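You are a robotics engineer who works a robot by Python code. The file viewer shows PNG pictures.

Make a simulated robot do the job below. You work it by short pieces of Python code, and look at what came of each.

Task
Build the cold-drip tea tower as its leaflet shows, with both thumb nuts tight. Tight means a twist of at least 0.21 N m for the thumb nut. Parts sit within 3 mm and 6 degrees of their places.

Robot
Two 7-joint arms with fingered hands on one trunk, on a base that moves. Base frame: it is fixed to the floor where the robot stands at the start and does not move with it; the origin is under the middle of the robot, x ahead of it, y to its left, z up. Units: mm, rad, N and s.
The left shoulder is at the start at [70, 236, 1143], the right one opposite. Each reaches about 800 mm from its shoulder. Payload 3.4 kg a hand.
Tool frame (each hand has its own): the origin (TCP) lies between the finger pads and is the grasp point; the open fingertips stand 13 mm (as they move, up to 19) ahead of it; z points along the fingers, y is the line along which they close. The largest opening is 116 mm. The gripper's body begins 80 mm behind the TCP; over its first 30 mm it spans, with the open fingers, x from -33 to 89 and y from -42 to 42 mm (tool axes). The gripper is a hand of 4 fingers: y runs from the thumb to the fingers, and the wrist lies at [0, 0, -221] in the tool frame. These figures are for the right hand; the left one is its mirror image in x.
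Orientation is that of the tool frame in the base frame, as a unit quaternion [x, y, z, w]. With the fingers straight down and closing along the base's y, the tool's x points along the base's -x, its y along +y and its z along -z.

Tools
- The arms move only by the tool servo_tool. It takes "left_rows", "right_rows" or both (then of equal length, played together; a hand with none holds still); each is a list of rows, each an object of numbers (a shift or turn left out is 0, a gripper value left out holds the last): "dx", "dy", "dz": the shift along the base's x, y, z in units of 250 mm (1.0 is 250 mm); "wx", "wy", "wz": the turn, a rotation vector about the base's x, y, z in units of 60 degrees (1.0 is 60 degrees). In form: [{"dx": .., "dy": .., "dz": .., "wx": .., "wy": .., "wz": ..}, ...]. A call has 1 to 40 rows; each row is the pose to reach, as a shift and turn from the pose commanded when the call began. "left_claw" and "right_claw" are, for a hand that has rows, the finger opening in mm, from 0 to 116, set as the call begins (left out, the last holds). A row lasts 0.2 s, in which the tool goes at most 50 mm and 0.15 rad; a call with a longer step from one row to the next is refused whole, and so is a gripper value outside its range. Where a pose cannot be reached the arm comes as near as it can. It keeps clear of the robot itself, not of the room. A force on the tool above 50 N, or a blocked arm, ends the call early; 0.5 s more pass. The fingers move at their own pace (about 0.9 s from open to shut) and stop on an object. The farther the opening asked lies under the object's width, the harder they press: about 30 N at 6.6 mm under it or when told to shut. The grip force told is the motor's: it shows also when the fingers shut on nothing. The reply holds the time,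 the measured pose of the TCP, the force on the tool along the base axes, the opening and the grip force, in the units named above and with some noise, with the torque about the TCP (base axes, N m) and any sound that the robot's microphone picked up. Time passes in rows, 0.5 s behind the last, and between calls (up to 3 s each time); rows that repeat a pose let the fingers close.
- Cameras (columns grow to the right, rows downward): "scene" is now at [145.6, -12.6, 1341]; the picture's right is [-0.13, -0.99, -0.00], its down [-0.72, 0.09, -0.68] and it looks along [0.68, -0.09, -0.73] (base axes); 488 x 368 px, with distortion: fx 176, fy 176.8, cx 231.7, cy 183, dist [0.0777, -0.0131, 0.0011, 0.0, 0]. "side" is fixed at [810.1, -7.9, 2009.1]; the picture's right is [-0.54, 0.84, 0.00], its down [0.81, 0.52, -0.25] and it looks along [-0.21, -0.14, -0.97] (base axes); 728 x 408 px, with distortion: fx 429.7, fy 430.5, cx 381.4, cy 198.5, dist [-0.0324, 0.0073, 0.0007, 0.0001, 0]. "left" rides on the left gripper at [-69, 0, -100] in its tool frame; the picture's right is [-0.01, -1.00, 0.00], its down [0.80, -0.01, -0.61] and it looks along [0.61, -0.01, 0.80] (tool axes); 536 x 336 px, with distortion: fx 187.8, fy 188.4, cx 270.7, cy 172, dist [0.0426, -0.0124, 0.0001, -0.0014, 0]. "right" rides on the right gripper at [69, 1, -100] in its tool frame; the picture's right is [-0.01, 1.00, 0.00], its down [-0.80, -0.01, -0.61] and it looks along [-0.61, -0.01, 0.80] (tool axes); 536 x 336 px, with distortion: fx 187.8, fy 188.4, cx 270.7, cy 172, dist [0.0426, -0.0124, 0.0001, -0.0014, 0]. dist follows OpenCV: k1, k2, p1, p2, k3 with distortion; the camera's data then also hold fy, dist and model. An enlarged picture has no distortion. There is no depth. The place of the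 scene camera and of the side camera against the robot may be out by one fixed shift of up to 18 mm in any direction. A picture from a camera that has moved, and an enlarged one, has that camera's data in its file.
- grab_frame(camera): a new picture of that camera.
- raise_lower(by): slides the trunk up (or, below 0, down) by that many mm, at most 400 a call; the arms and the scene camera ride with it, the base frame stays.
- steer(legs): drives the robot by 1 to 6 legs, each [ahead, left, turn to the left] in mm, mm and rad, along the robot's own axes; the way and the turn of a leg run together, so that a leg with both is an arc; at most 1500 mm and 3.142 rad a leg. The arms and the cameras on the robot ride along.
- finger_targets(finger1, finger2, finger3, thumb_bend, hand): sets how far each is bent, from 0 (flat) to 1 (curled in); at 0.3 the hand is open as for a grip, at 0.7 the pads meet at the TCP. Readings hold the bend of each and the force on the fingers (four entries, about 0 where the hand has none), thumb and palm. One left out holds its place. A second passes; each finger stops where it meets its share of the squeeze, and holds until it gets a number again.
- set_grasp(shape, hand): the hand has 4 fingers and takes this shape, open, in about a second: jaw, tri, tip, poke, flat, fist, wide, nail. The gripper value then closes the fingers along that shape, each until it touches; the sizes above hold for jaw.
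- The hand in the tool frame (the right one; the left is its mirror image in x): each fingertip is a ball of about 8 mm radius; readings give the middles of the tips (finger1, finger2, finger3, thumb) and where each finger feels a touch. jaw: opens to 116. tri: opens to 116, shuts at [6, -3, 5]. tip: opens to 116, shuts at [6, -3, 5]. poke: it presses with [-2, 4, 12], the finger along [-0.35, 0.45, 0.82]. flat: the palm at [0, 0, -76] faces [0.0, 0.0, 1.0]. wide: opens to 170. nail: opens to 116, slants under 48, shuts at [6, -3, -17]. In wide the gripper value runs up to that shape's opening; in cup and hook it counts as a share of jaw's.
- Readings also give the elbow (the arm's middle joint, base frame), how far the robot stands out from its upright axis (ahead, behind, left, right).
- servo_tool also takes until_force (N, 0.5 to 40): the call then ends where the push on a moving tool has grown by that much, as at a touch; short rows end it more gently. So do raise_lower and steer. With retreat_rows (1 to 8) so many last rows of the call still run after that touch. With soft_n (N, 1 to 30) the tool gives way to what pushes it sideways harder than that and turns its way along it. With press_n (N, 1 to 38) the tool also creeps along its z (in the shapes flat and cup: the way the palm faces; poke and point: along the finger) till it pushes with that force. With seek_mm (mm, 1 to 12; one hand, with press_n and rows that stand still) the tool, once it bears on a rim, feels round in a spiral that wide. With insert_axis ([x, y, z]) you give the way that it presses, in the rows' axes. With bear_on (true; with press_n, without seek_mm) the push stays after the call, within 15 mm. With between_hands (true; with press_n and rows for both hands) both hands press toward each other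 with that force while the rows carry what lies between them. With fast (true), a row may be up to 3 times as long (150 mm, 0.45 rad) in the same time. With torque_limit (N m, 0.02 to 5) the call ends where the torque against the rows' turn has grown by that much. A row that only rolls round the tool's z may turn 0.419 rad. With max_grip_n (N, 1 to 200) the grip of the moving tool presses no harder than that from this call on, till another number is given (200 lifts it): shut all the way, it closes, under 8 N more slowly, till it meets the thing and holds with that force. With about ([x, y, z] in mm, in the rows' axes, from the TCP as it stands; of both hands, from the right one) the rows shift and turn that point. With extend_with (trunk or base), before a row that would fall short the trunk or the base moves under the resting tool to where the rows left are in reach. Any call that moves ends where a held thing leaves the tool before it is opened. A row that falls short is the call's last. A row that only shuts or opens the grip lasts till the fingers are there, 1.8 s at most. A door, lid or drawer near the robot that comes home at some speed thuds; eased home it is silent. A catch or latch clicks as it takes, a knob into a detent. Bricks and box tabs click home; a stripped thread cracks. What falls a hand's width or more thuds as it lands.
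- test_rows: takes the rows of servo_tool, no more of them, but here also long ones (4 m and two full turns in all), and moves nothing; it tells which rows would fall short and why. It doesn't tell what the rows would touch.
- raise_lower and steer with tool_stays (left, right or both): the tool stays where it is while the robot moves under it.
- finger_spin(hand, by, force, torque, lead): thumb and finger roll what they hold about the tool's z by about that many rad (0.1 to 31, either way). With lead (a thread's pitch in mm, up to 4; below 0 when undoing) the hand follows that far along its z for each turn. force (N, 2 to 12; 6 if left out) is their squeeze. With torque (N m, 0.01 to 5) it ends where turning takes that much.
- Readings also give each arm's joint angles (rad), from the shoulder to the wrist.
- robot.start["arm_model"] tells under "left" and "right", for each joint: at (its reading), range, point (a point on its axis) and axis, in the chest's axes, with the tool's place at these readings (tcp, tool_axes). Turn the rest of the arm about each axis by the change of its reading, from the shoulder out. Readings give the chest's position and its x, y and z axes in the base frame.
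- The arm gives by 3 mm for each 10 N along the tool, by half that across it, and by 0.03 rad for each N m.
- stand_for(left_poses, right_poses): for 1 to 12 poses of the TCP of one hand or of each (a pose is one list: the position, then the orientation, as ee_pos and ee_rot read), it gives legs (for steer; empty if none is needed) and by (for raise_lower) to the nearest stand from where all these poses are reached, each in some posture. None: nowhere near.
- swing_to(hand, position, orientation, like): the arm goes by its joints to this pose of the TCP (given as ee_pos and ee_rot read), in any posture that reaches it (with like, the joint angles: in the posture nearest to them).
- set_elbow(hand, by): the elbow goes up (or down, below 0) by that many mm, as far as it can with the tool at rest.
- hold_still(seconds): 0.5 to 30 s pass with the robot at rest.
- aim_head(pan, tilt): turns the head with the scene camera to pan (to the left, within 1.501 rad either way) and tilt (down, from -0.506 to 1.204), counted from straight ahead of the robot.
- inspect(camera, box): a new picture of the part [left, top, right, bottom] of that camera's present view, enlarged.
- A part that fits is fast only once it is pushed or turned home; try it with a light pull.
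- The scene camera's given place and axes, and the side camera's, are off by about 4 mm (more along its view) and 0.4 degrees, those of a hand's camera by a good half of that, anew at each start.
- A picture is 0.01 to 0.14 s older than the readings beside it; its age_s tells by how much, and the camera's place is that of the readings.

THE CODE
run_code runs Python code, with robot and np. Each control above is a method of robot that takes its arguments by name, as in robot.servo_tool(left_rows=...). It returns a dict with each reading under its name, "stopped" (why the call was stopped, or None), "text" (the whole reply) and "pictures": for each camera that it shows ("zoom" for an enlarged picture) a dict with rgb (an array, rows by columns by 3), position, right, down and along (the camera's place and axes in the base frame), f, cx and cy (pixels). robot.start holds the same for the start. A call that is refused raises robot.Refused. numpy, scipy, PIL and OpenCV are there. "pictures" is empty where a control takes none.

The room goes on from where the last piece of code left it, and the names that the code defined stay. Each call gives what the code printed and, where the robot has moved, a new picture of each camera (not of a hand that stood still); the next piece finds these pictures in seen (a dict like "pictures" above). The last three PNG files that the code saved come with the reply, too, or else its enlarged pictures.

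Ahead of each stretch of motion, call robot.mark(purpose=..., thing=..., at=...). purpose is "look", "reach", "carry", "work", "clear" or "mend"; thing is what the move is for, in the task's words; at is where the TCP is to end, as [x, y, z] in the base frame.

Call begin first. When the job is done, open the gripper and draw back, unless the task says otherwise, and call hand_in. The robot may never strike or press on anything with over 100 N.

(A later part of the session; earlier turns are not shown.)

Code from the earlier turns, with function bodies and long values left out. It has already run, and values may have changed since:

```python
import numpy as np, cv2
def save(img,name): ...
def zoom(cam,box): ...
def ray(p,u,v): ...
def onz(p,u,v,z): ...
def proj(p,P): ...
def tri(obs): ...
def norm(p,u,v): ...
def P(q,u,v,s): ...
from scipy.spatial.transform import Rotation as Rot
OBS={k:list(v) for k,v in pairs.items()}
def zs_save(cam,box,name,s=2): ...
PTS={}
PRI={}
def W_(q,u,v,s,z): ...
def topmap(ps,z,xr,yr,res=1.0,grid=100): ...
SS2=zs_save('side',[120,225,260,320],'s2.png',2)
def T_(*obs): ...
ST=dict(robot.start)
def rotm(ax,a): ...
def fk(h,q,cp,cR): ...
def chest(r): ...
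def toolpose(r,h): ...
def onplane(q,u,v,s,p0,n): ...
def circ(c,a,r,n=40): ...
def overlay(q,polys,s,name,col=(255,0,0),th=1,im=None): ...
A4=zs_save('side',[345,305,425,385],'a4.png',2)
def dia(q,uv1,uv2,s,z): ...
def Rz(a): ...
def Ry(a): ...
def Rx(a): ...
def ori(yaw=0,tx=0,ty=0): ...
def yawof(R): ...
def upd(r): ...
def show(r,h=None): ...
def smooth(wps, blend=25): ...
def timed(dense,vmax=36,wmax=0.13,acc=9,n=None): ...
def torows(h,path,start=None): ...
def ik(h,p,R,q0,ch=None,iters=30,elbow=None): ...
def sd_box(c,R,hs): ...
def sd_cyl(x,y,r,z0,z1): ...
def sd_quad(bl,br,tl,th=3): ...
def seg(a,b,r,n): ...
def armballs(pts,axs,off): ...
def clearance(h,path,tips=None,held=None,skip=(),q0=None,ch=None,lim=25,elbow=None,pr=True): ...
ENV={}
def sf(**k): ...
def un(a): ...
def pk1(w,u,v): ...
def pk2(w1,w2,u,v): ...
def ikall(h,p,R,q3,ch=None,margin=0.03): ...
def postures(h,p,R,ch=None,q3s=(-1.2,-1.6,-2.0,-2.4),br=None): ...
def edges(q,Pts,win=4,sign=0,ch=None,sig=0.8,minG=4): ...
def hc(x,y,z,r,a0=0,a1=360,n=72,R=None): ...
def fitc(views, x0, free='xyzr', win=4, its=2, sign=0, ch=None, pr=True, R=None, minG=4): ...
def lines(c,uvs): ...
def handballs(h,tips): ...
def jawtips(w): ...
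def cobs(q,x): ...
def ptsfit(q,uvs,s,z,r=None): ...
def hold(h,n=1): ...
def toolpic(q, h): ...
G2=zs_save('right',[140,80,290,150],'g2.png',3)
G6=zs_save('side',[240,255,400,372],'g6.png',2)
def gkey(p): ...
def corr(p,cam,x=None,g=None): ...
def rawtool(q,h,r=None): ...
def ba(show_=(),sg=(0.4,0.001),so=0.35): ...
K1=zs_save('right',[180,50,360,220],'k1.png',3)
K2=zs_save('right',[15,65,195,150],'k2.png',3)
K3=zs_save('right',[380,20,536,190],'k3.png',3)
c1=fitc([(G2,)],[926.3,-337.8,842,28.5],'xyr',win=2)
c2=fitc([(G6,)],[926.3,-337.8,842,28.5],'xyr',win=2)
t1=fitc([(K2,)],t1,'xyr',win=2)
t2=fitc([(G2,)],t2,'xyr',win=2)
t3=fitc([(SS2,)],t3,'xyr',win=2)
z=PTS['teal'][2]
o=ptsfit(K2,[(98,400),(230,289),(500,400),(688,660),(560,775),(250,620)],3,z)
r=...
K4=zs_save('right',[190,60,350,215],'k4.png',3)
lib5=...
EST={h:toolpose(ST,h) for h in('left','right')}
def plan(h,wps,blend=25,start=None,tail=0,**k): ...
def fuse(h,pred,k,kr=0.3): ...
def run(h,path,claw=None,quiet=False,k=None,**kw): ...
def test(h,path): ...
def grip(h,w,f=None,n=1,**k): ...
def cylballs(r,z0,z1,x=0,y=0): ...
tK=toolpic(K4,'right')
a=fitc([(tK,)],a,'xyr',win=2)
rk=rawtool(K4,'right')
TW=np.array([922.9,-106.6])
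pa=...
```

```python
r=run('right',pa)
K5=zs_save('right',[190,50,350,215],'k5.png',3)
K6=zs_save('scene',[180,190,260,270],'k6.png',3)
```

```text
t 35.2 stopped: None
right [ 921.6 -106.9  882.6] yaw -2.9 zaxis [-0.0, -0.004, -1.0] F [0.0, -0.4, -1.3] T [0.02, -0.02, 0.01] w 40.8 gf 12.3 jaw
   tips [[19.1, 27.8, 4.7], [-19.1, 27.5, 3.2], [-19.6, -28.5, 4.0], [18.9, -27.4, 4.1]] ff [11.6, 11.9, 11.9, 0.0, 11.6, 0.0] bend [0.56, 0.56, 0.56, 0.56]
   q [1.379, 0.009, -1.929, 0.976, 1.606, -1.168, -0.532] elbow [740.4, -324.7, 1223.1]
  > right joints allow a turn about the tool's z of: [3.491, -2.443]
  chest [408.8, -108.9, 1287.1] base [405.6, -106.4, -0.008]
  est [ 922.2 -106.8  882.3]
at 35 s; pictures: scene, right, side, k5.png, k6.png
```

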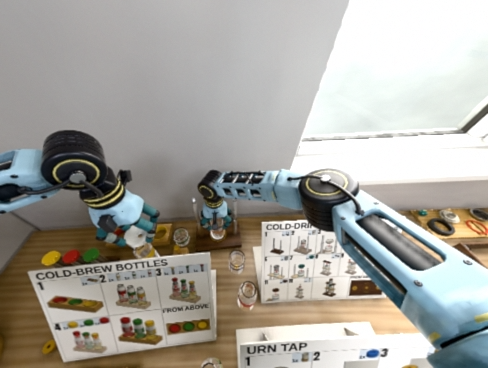

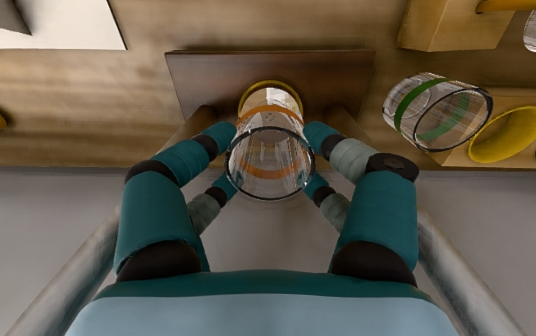

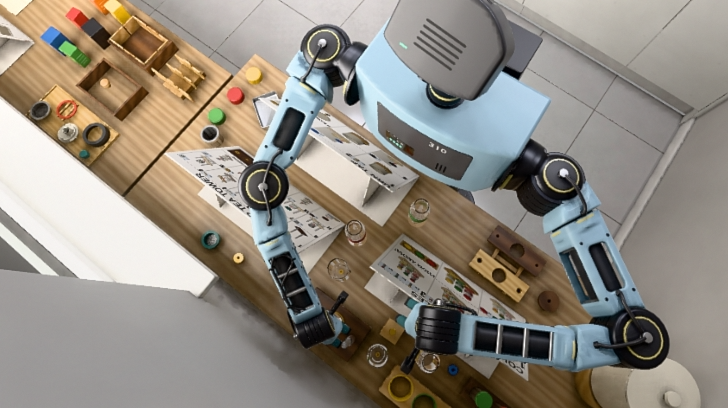

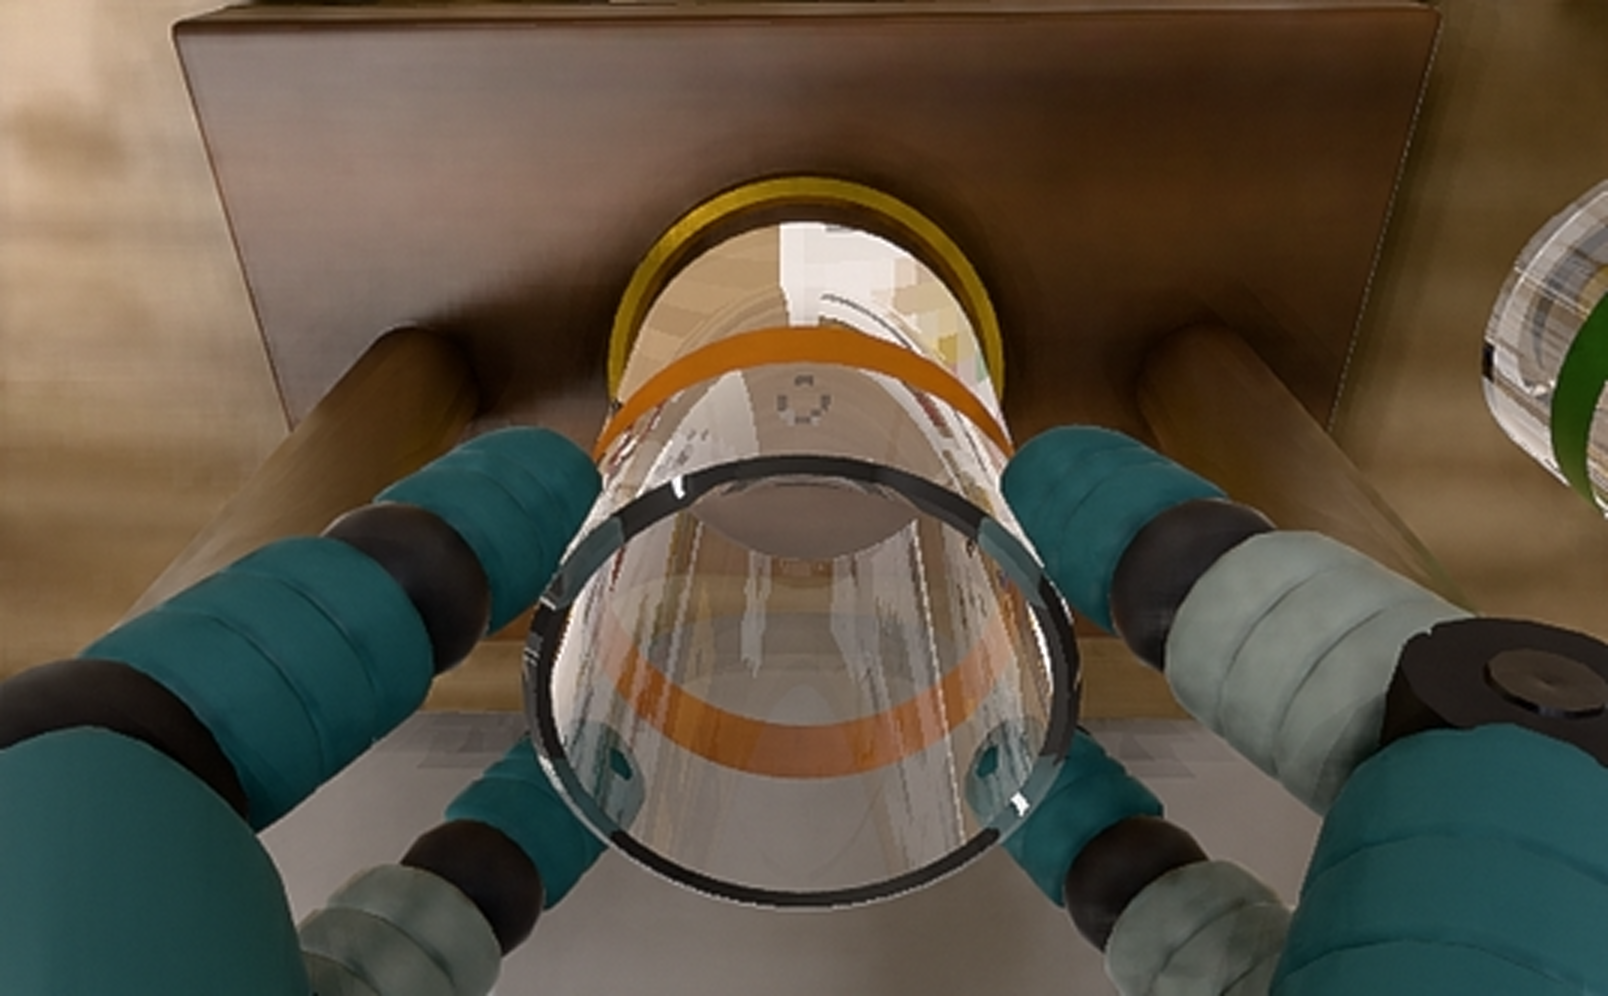

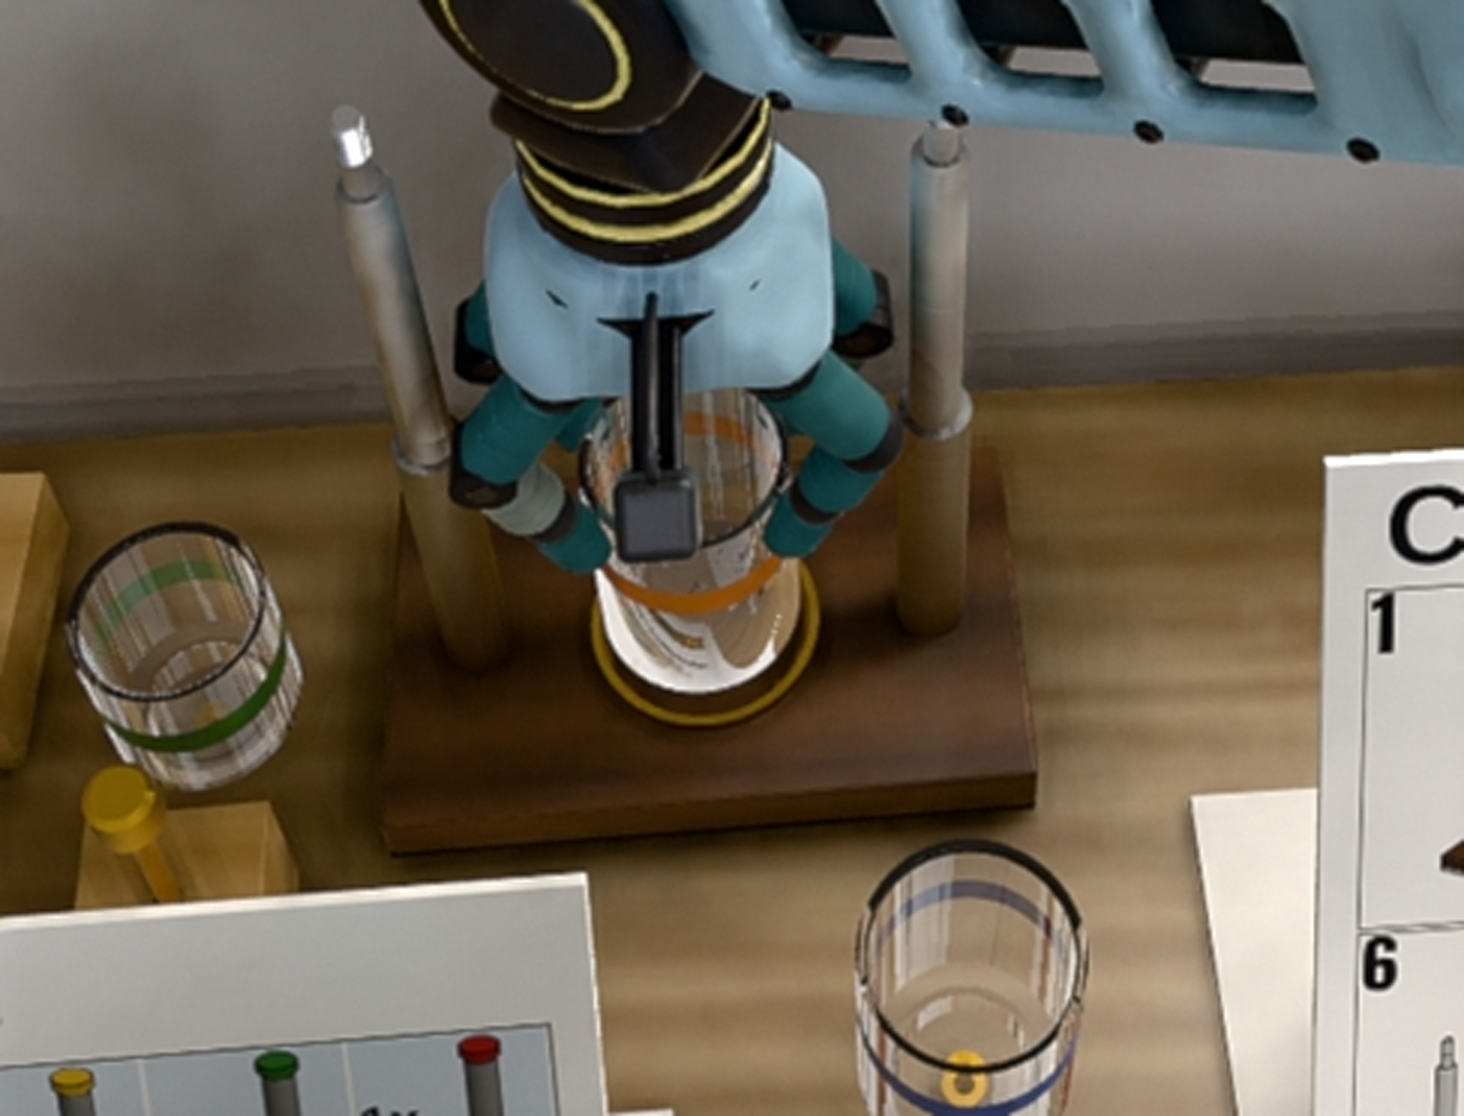

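```python
rr=ptsfit(K5,[(608,370),(650,255),(720,198),(810,176),(900,200),(965,258),(1003,360)],3,791.5)
rr=fitc([(K5,[(95,265)])],rr,'xyr',win=2)
p,R=toolpose(ST,'right');zb=p[2]-76+1
gb=ptsfit(K5,[(645,320),(700,255),(780,222),(860,228),(920,262),(965,320)],3,zb)
gb=fitc([(K5,[(120,240)])],gb,'xyr',win=2)
gb2=fitc([(K5,[(120,240)])],[*gb[:3],28.5],'xy',win=3)
rr2=fitc([(K5,[(95,265)])],[*rr[:3],34.1],'xy',win=2)
fitc([(A4,)],[923,-106.4,791.5,34.2],'xyr',win=2);fitc([(A4,)],[923,-106.4,791.5,31.5],'xyr',win=2)
K7=zs_save('right',[370,0,536,175],'k7.png',3)
print(p)
```

```text
ptsfit [923.72, -108.74, 33.83] 0.23
circle [923.75, -108.86, 791.5, 33.95] med res 0.02 n 42
ptsfit [920.2, -108.51, 27.9] 0.1
circle [921.26, -108.46, 807.6, 28.7] med res 0.03 n 30
circle [921.03, -108.46, 807.6, 28.5] med res 0.04 n 30
circle [923.94, -108.86, 791.5, 34.1] med res 0.04 n 42
circle [923.52, -107.24, 791.5, 34.05] med res 0.03 n 90
circle [923.54, -107.27, 791.5, 31.38] med res 0.02 n 90
[ 921.6 -106.9  882.6]
at 35 s; pictures: k7.png
```

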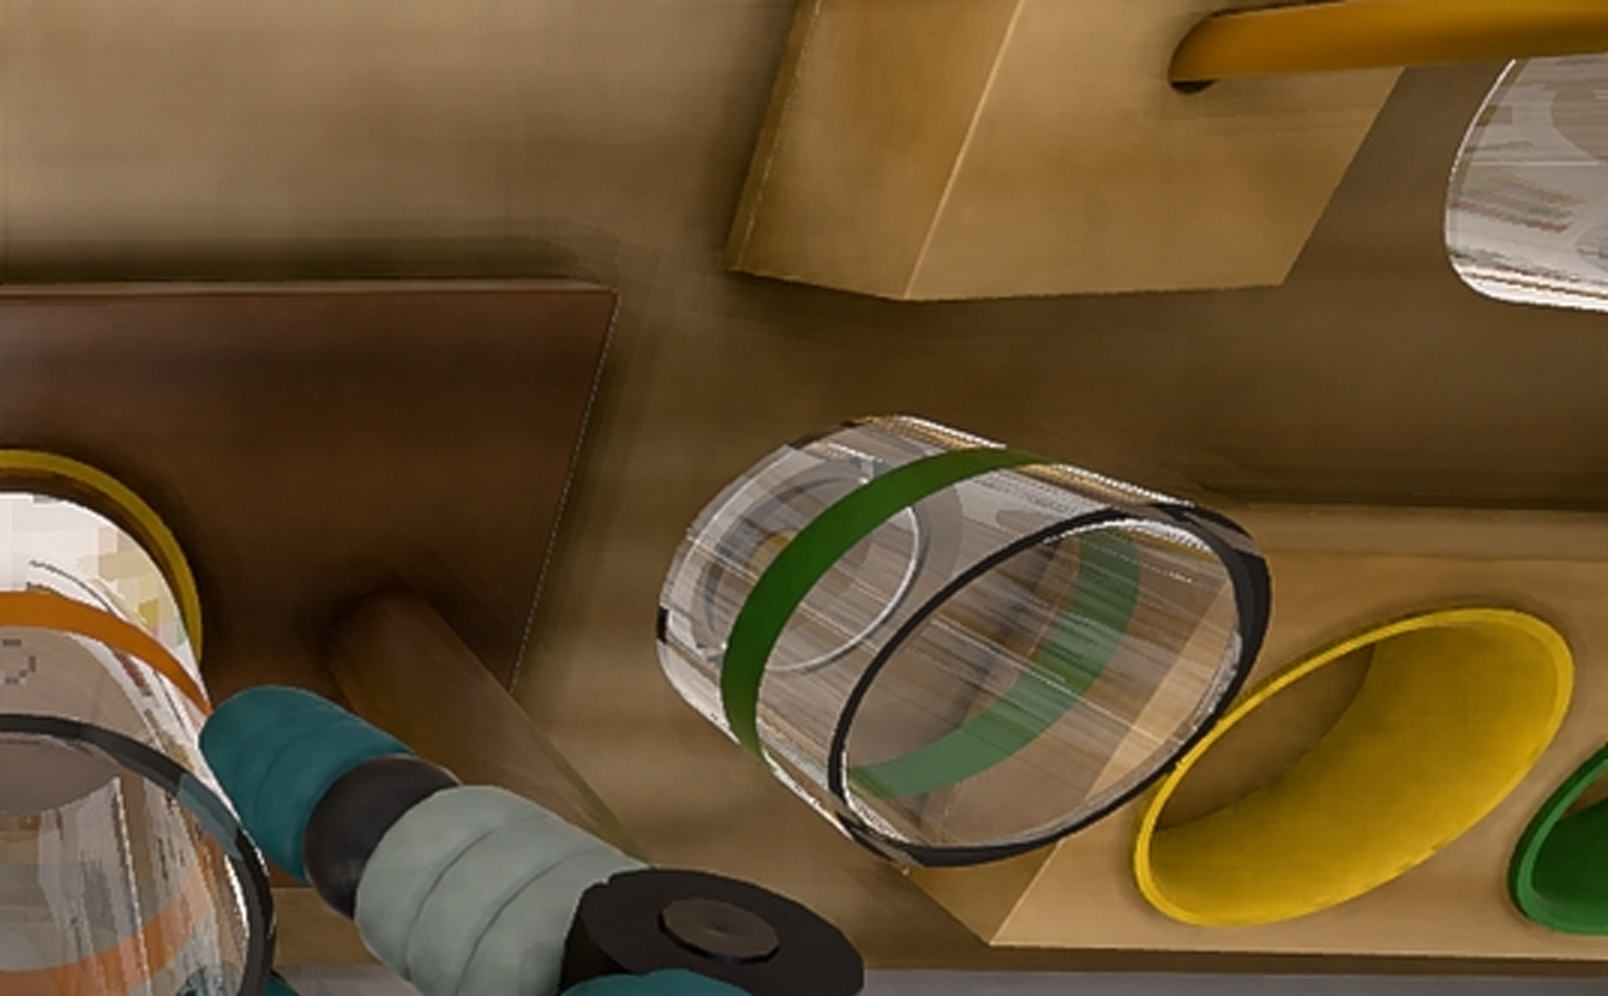

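```python
e=EST['right'][0]+[2.0,-0.3,0]
pa=plan('right',[([e[0],e[1],874],ori(-3)),([e[0],e[1],858],ori(-3))],blend=3,vmax=3,acc=3)
r=run('right',pa,until_force=3)
K8=zs_save('right',[190,50,350,215],'k8.png',3)
```

```text
t 37.5 stopped: stopped in row 8 (right hand): the force on the tool changed by as much as was asked; the commanded pose now lies on the row's line, as far along as the tool got
right [ 924.  -106.4  865.2] yaw -2.9 zaxis [-0.002, -0.004, -1.0] F [-1.1, 0.7, -1.5] T [-0.02, 0.01, 0.02] w 40.8 gf 12.0 jaw
   tips [[19.1, 27.8, 4.7], [-19.1, 27.5, 3.2], [-19.6, -28.5, 4.0], [18.9, -27.4, 4.1]] ff [11.9, 11.7, 11.9, 0.0, 11.8, 0.1] bend [0.56, 0.56, 0.56, 0.56]
   q [1.349, -0.03, -1.962, 0.895, 1.63, -1.136, -0.571] elbow [735.2, -315.2, 1216.5]
  > right joints allow a turn about the tool's z of: [3.491, -2.269]
  > stopped in row 8 (right hand): the force on the tool changed by as much as was asked; the commanded pose now lies on the row's line, as far along as the tool got
  chest [408.7, -108.9, 1287.0] base [405.6, -106.4, -0.008]
  est [ 924.  -106.4  865.2]
at 37 s; pictures: scene, right, side, k8.png
```

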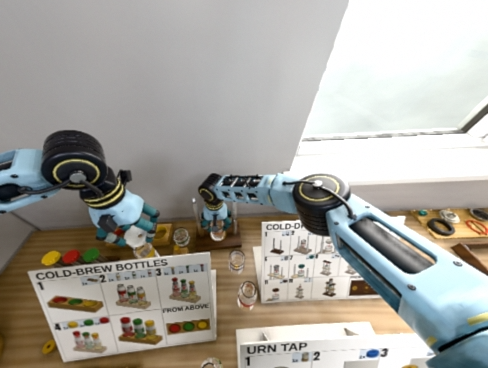

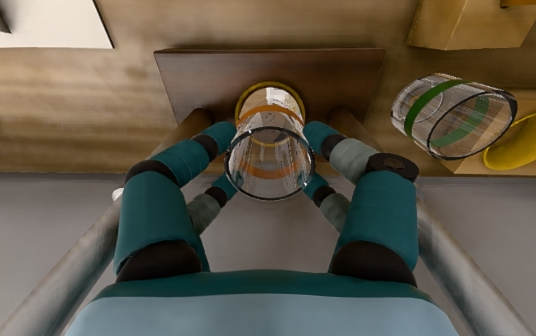

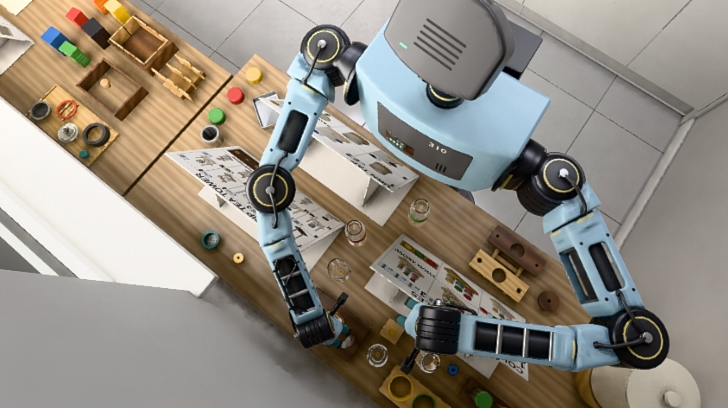

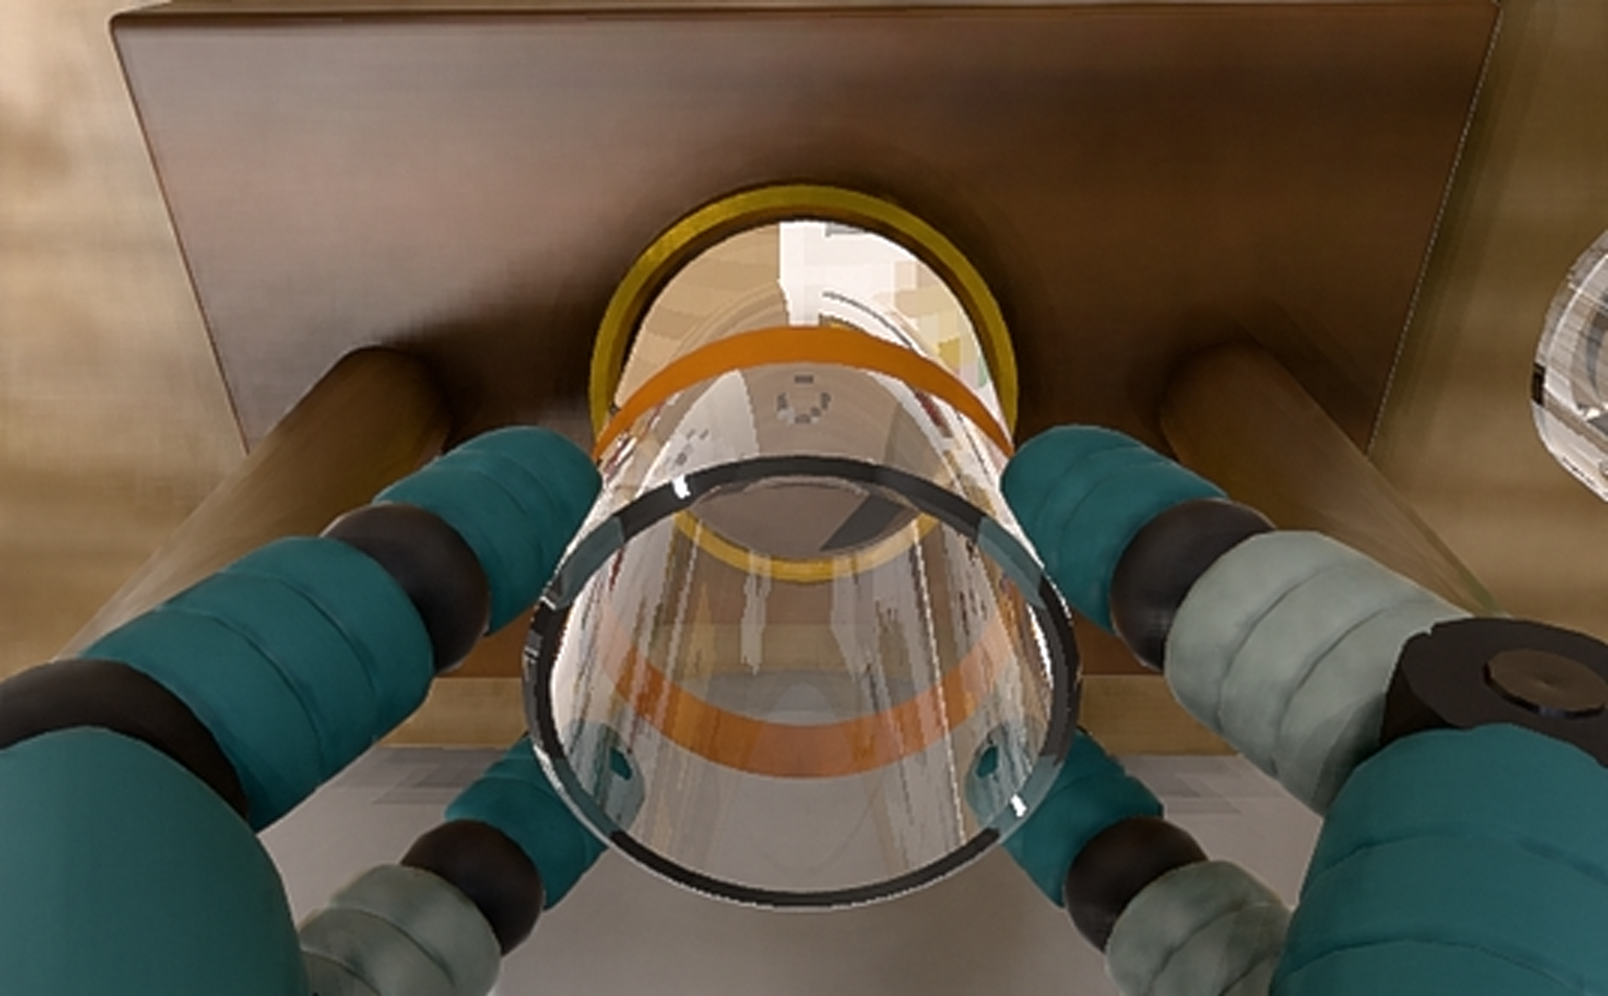

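```python
def run2(pl,pr,lclaw=None,rclaw=None,dl=0,dr=0,**kw):
    pl=[EST['left']]*dl+list(pl);pr=[EST['right']]*dr+list(pr);n=max(len(pl),len(pr))
    pl+=[pl[-1]]*(n-len(pl));pr+=[pr[-1]]*(n-len(pr))
    a=dict(left_rows=torows('left',pl,EST['left']),right_rows=torows('right',pr,EST['right']))
    if lclaw is not None: a['left_claw']=float(lclaw)
    if rclaw is not None: a['right_claw']=float(rclaw)
    r=upd(robot.servo_tool(**a,**kw))
    for h,p in(('left',pl),('right',pr)): fuse(h,None if r['stopped'] else p[-1],0.5 if np.linalg.norm(p[-1][0]-p[-3][0])<8 else 0.15)
    show(r);print('  est',EST['left'][0],EST['right'][0]);return r
def gap2(pl,pr,dl=0,dr=0):
    pl=[EST['left']]*dl+list(pl);pr=[EST['right']]*dr+list(pr);n=max(len(pl),len(pr))
    pl+=[pl[-1]]*(n-len(pl));pr+=[pr[-1]]*(n-len(pr));out=[]
    Ql,_=clearance('left',pl,pr=False);Qr,_=clearance('right',pr,pr=False)
    for i in range(n):
        B=[]
        for h,Q,p in(('left',Ql,pl),('right',Qr,pr)):
            _,_,pts,axs=fk(h,Q[i],*chest(ST));hb=np.vstack(list(handballs(h,ST[h+'_fingertips']).values()))
            B.append(np.vstack([np.c_[hb[:,:3]@p[i][1].T+p[i][0],hb[:,3]]]+list(armballs(pts,axs,0).values())))
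        out.append((np.linalg.norm(B[0][:,None,:3]-B[1][None,:,:3],axis=2)-B[0][:,None,3]-B[1][None,:,3]).min())
    print('gap between arms',round(min(out)),'at row',int(np.argmin(out)))
robot.mark(purpose='clear',thing='orange-band glass',at=[790,-420,1090])
e=EST['right']
r=run('right',[(e[0]+[0,0,-1.2],e[1])]*2,claw=56)
TW=np.array([923.5,-107.3])
ENV['carafe']=sd_cyl(*TW,29,787,868)
pr=plan('right',[([*e[0][:2],1095],ori(-3),35),([790,-420,1095],ori(-3))],vmax=36,acc=8)
pl=plan('left',[([*TW,1100],ori(-3),30),([*TW,898],ori(-3))],vmax=32,acc=7,tail=1)
clearance('right',pr);clearance('left',pl,held=cylballs(29,0,16));gap2(pl,pr,dl=9)
```

```text
t 38.5 stopped: None
right [ 923.3 -106.4  864.5] yaw -2.9 zaxis [-0.0, -0.004, -1.0] F [0.3, -0.2, -0.1] T [0.01, 0.02, 0.0] w 56.4 gf 0.0 jaw
   tips [[19.1, 35.9, 4.6], [-19.6, 36.9, 3.9], [-19.3, -35.6, 4.2], [18.6, -35.5, 3.7]] ff [0.0, 0.0, 0.0, 0.1, 0.0, 0.0] bend [0.51, 0.5, 0.51, 0.5]
   q [1.347, -0.028, -1.963, 0.899, 1.628, -1.133, -0.569] elbow [739.1, -316.5, 1215.0]
  > right joints allow a turn about the tool's z of: [3.491, -2.269]
  chest [408.7, -109.0, 1287.0] base [405.6, -106.4, -0.008]
  est [ 923.6 -106.4  864.2]
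rows 20 ik err 0.0 q end [1.95, 1.37, -1.87, 2.15, 1.67, -1.58, -0.76] elbow [ 550.4 -608.2 1309.5]
   [(1.9, 'fingers', 'carafe', 0), (6.6, 'fingers', 'postL', 4), (8.1, 'fingers', 'postR', 4), (17.9, 'palm', 'postL', 0), (20.4, 'palm', 'postR', 3)]
rows 18 ik err 0.0 q end [1.31, 0.09, -1.74, 1.03, -1.71, 1.28, -0.63] elbow [ 741.8  120.  1210.5]
   [(9.5, 'fingers', 'postL', 11), (10.0, 'fingers', 'postR', 17), (14.0, 'held', 'carafe', 16), (17.9, 'fingers', 'carafe', 17), (19.2, 'palm', 'postR', 13), (19.3, 'palm', 'postL', 17), (21.1, 'cam', 'wall', 17)]
gap between arms 106 at row 7
at 38 s; pictures: scene, right, side
```

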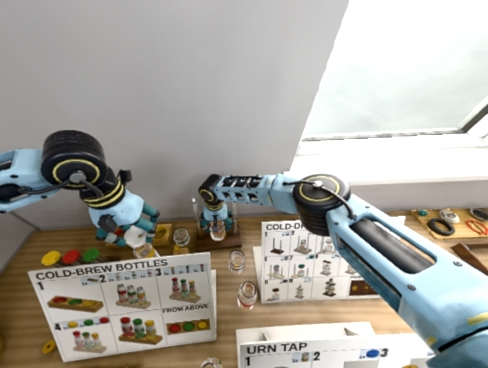

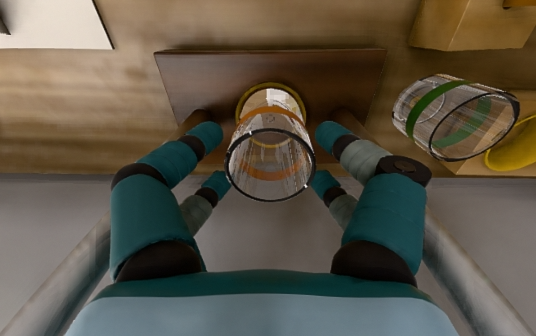

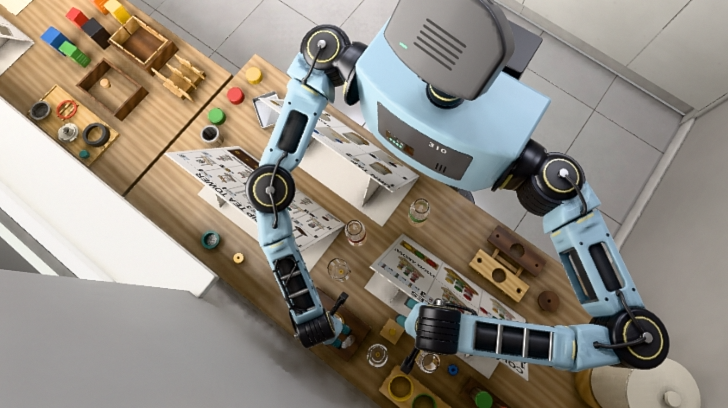

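```python
K9=zs_save('right',[190,50,350,215],'k9.png',3)
robot.mark(purpose='carry',thing='white funnel',at=[*TW,880])
pr=plan('right',[([*e[0][:2],1095],ori(-3),35),([850,-330,1095],ori(-3))],vmax=36,acc=8)
pl=plan('left',[([*TW,1100],ori(-3),30),([*TW,898],ori(-3))],vmax=32,acc=7,tail=1)
gap2(pl,pr,dl=9)
r=run2(pl,pr,dl=9)
M1=zs_save('left',[190,50,350,215],'m1.png',3)
M2=zs_save('scene',[180,190,260,270],'m2.png',3)
M3=zs_save('right',[320,70,470,190],'m3.png',3)
```

```text
gap between arms 106 at row 7
t 45.3 stopped: None
left [ 921.3 -107.6  898. ] yaw -3.2 zaxis [0.002, 0.002, -1.0] F [0.8, 0.6, -0.9] T [-0.02, -0.01, 0.01] w 41.3 gf 12.1 jaw
   tips [[-18.8, 28.2, 4.3], [18.7, 28.5, 3.7], [18.8, -27.7, 4.0], [-19.2, -28.1, 4.1]] ff [10.6, 13.4, 11.1, 0.0, 13.0, 0.0] bend [0.56, 0.56, 0.56, 0.56]
   q [1.306, 0.112, -1.724, 1.079, -1.728, 1.286, -0.607] elbow [741.3, 125.6, 1210.4]
right [ 849.7 -329.9 1097.3] yaw -3.3 zaxis [-0.006, 0.002, -1.0] F [-0.3, -0.4, -0.8] T [0.01, -0.02, 0.0] w 56.2 gf 0.0 jaw
   tips [[19.1, 35.9, 4.6], [-19.0, 36.2, 5.2], [-19.3, -35.6, 4.2], [18.6, -35.5, 3.7]] ff [0.0, 0.1, 0.0, 0.0, 0.1, 0.1] bend [0.51, 0.51, 0.51, 0.5]
   q [1.834, 0.969, -1.773, 1.936, 1.714, -1.532, -0.571] elbow [645.1, -559.1, 1325.0]
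  > left joints allow a turn about the tool's z of: [2.269, -3.665]
  > right joints allow a turn about the tool's z of: [3.491, -2.443]
  chest [409.4, -112.1, 1285.7] base [405.6, -106.4, -0.008]
  est [ 922.4 -107.4  898. ] [ 849.9 -329.9 1096.2]
at 45 s; pictures: scene, right, left, side, m1.png, m2.png, m3.png
```

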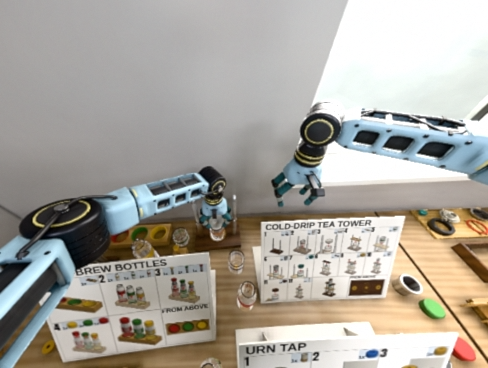

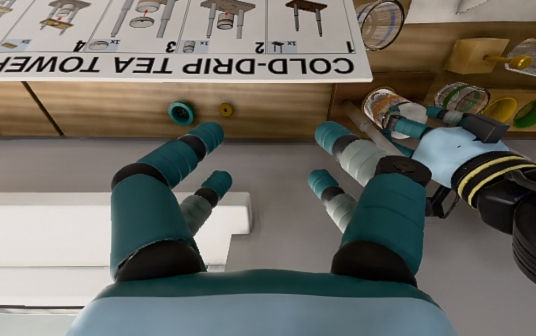

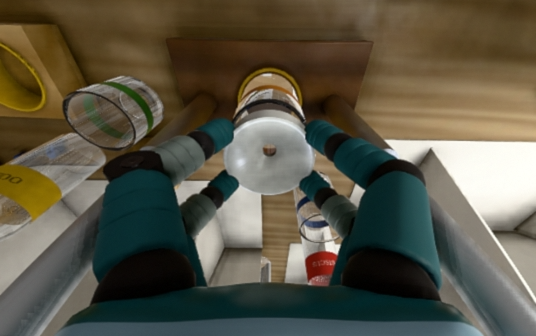

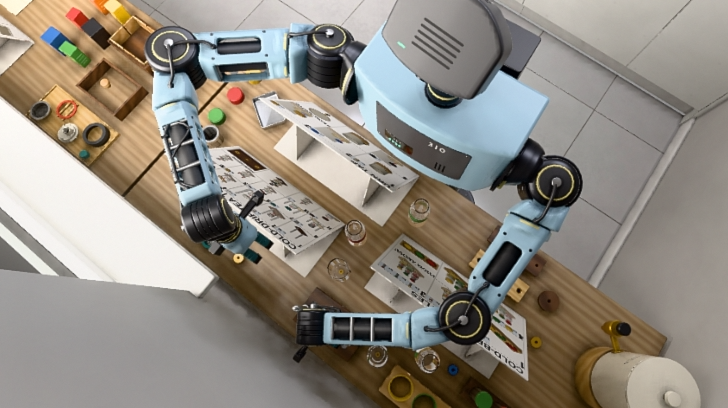

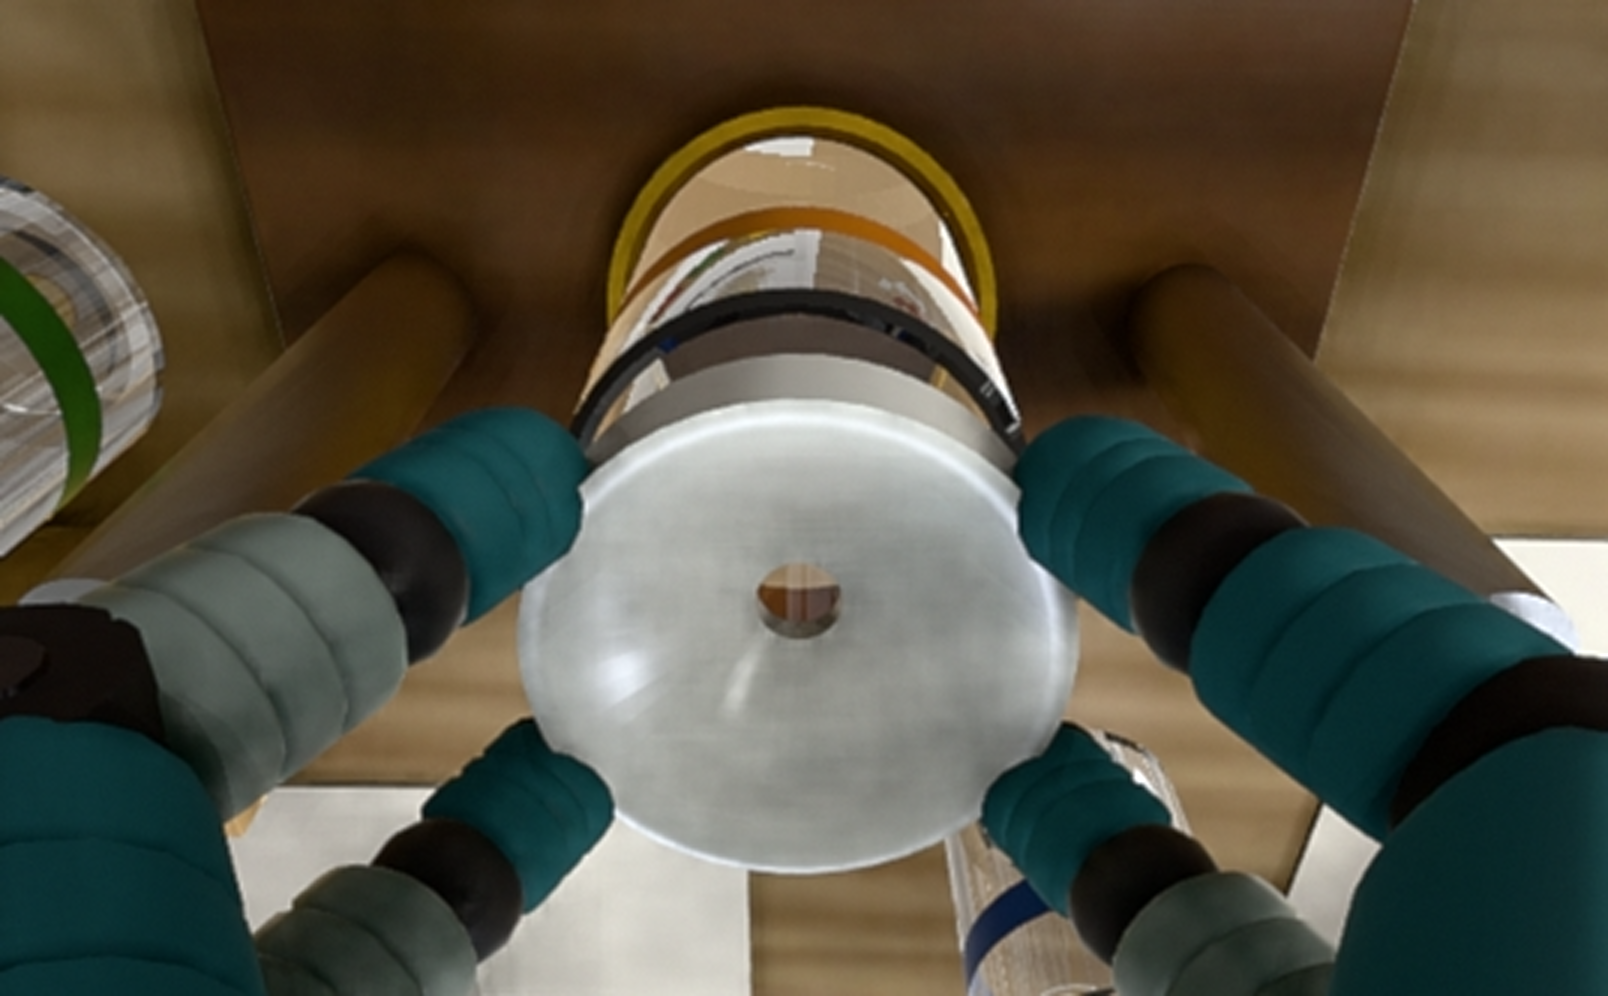

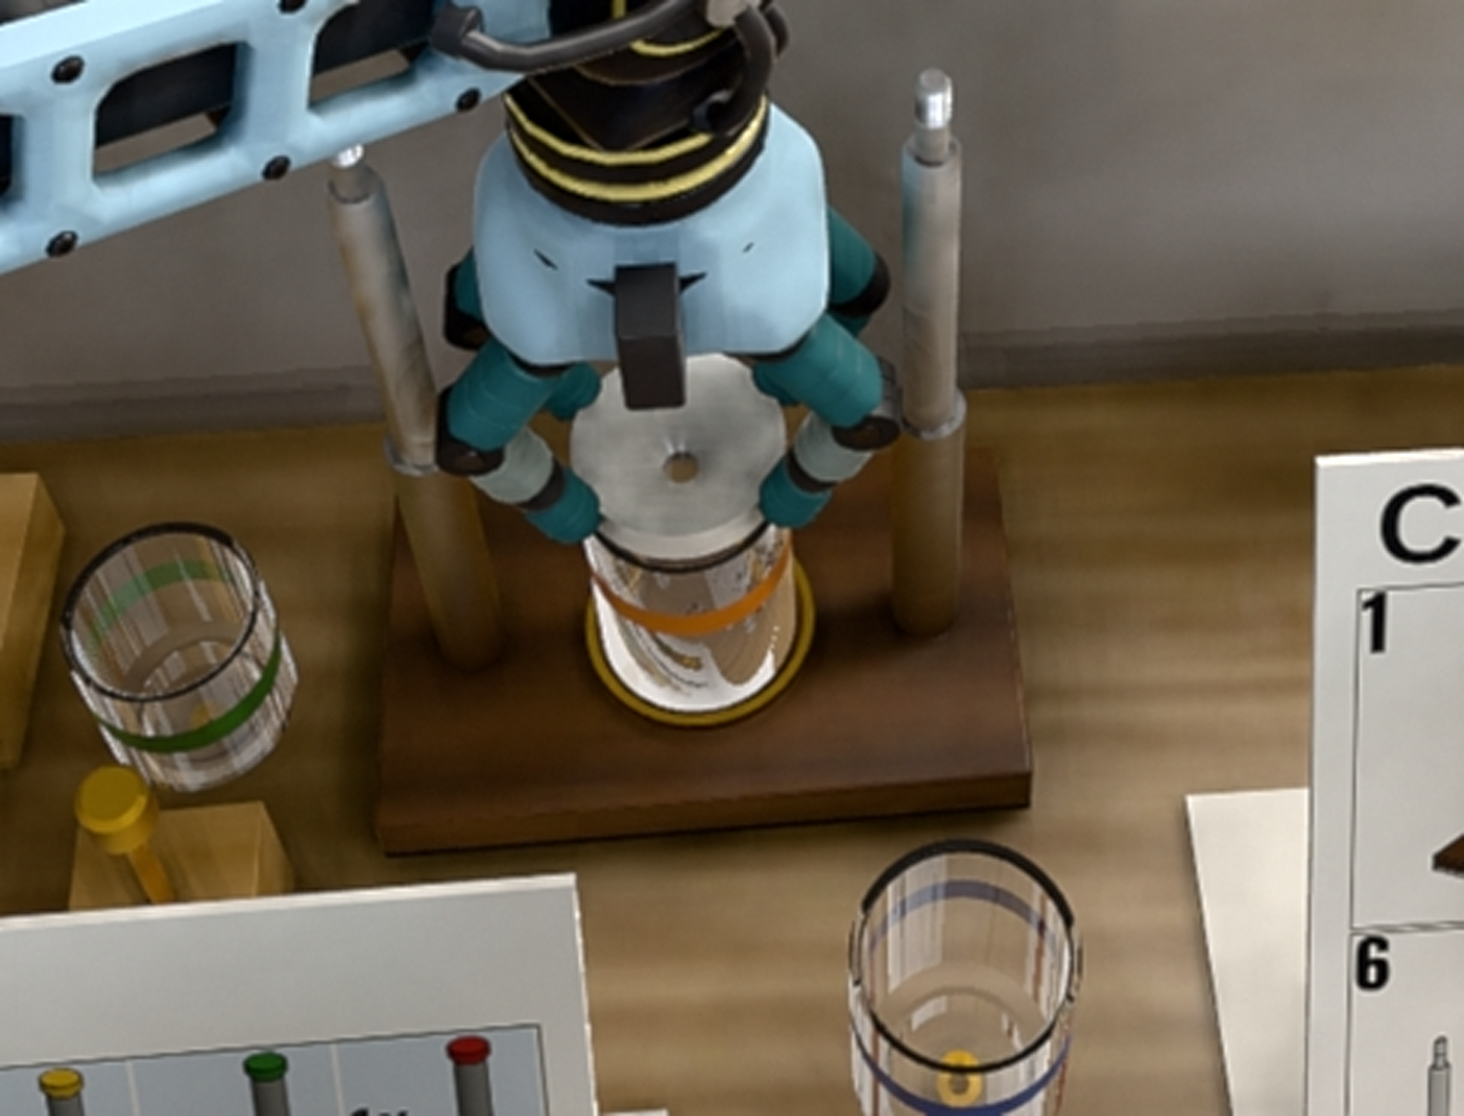

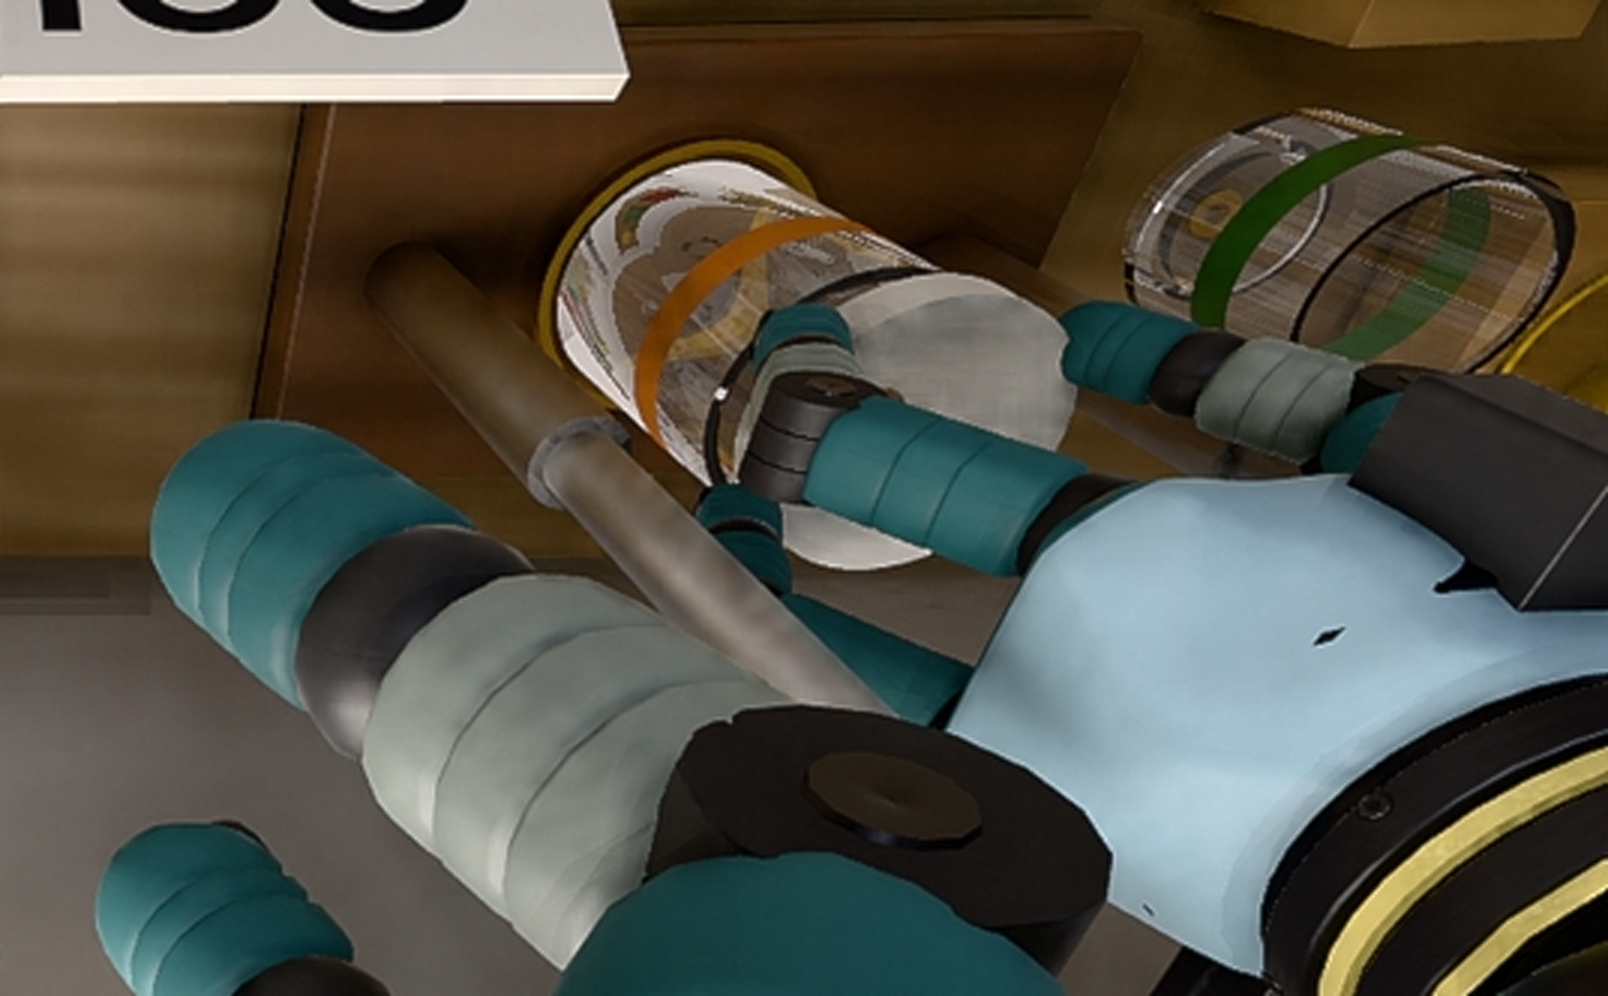

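```python
k9=ptsfit(K9,[(525,660),(610,520),(800,457),(1000,520),(1080,660),(1000,840),(810,910),(610,840)],3,867.5);k9=fitc([(K9,)],k9,'xyr',win=3)
f1=ptsfit(M1,[(518,620),(620,455),(800,398),(980,455),(1078,620),(800,872),(680,846),(920,846)],3,897.7);f1=fitc([(M1,[(-35,35),(70,110),(150,210),(250,290)])],f1,'xyr',win=2)
c1=ptsfit(M1,[(578,415),(660,325),(800,289),(930,325),(1020,420)],3,867.5);c1=fitc([(M1,[(-50,50)])],[*c1[:3],k9[3]],'xy',win=3)
r1=ptsfit(M1,[(608,290),(670,160),(800,107),(930,155),(997,290)],3,791.5);r1=fitc([(M1,[(-80,80)])],r1,'xyr',win=2)
f2=fitc([(M2,[(70,110),(250,290),(-25,5)])],[921.3,-107.6,897.7,28.8],'xy',win=4)
c2=fitc([(M2,[(145,215)])],[923.3,-107,867.5,k9[3]],'xy',win=3)
r2=fitc([(M2,[(90,270)])],[923.5,-107.3,791.5,34],'xy',win=3)
im=overlay(M2,[hc(*f2),hc(*c2),hc(*r2)],3,None);save(cv2.resize(im[320:760,520:860],None,fx=2.5,fy=2.5),'m2.png')
```

```text
ptsfit [926.76, -106.74, 29.49] 0.37
circle [927.93, -106.8, 867.5, 29.78] med res 0.08 n 81
ptsfit [920.82, -107.79, 28.89] 0.32
circle [920.59, -107.71, 897.7, 29.09] med res 0.06 n 47
ptsfit [920.45, -107.39, 30.26] 0.14
circle [921.07, -107.12, 867.5, 29.78] med res 0.03 n 25
ptsfit [922.75, -107.63, 34.36] 0.05
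circle [922.94, -107.38, 791.5, 34.29] med res 0.02 n 40
circle [921.09, -107.02, 897.7, 28.8] med res 0.24 n 22
circle [923.36, -107.62, 867.5, 29.78] med res 0.12 n 7
circle [924.19, -106.63, 791.5, 34.0] med res 0.07 n 45
at 45 s; pictures: m2.png
```

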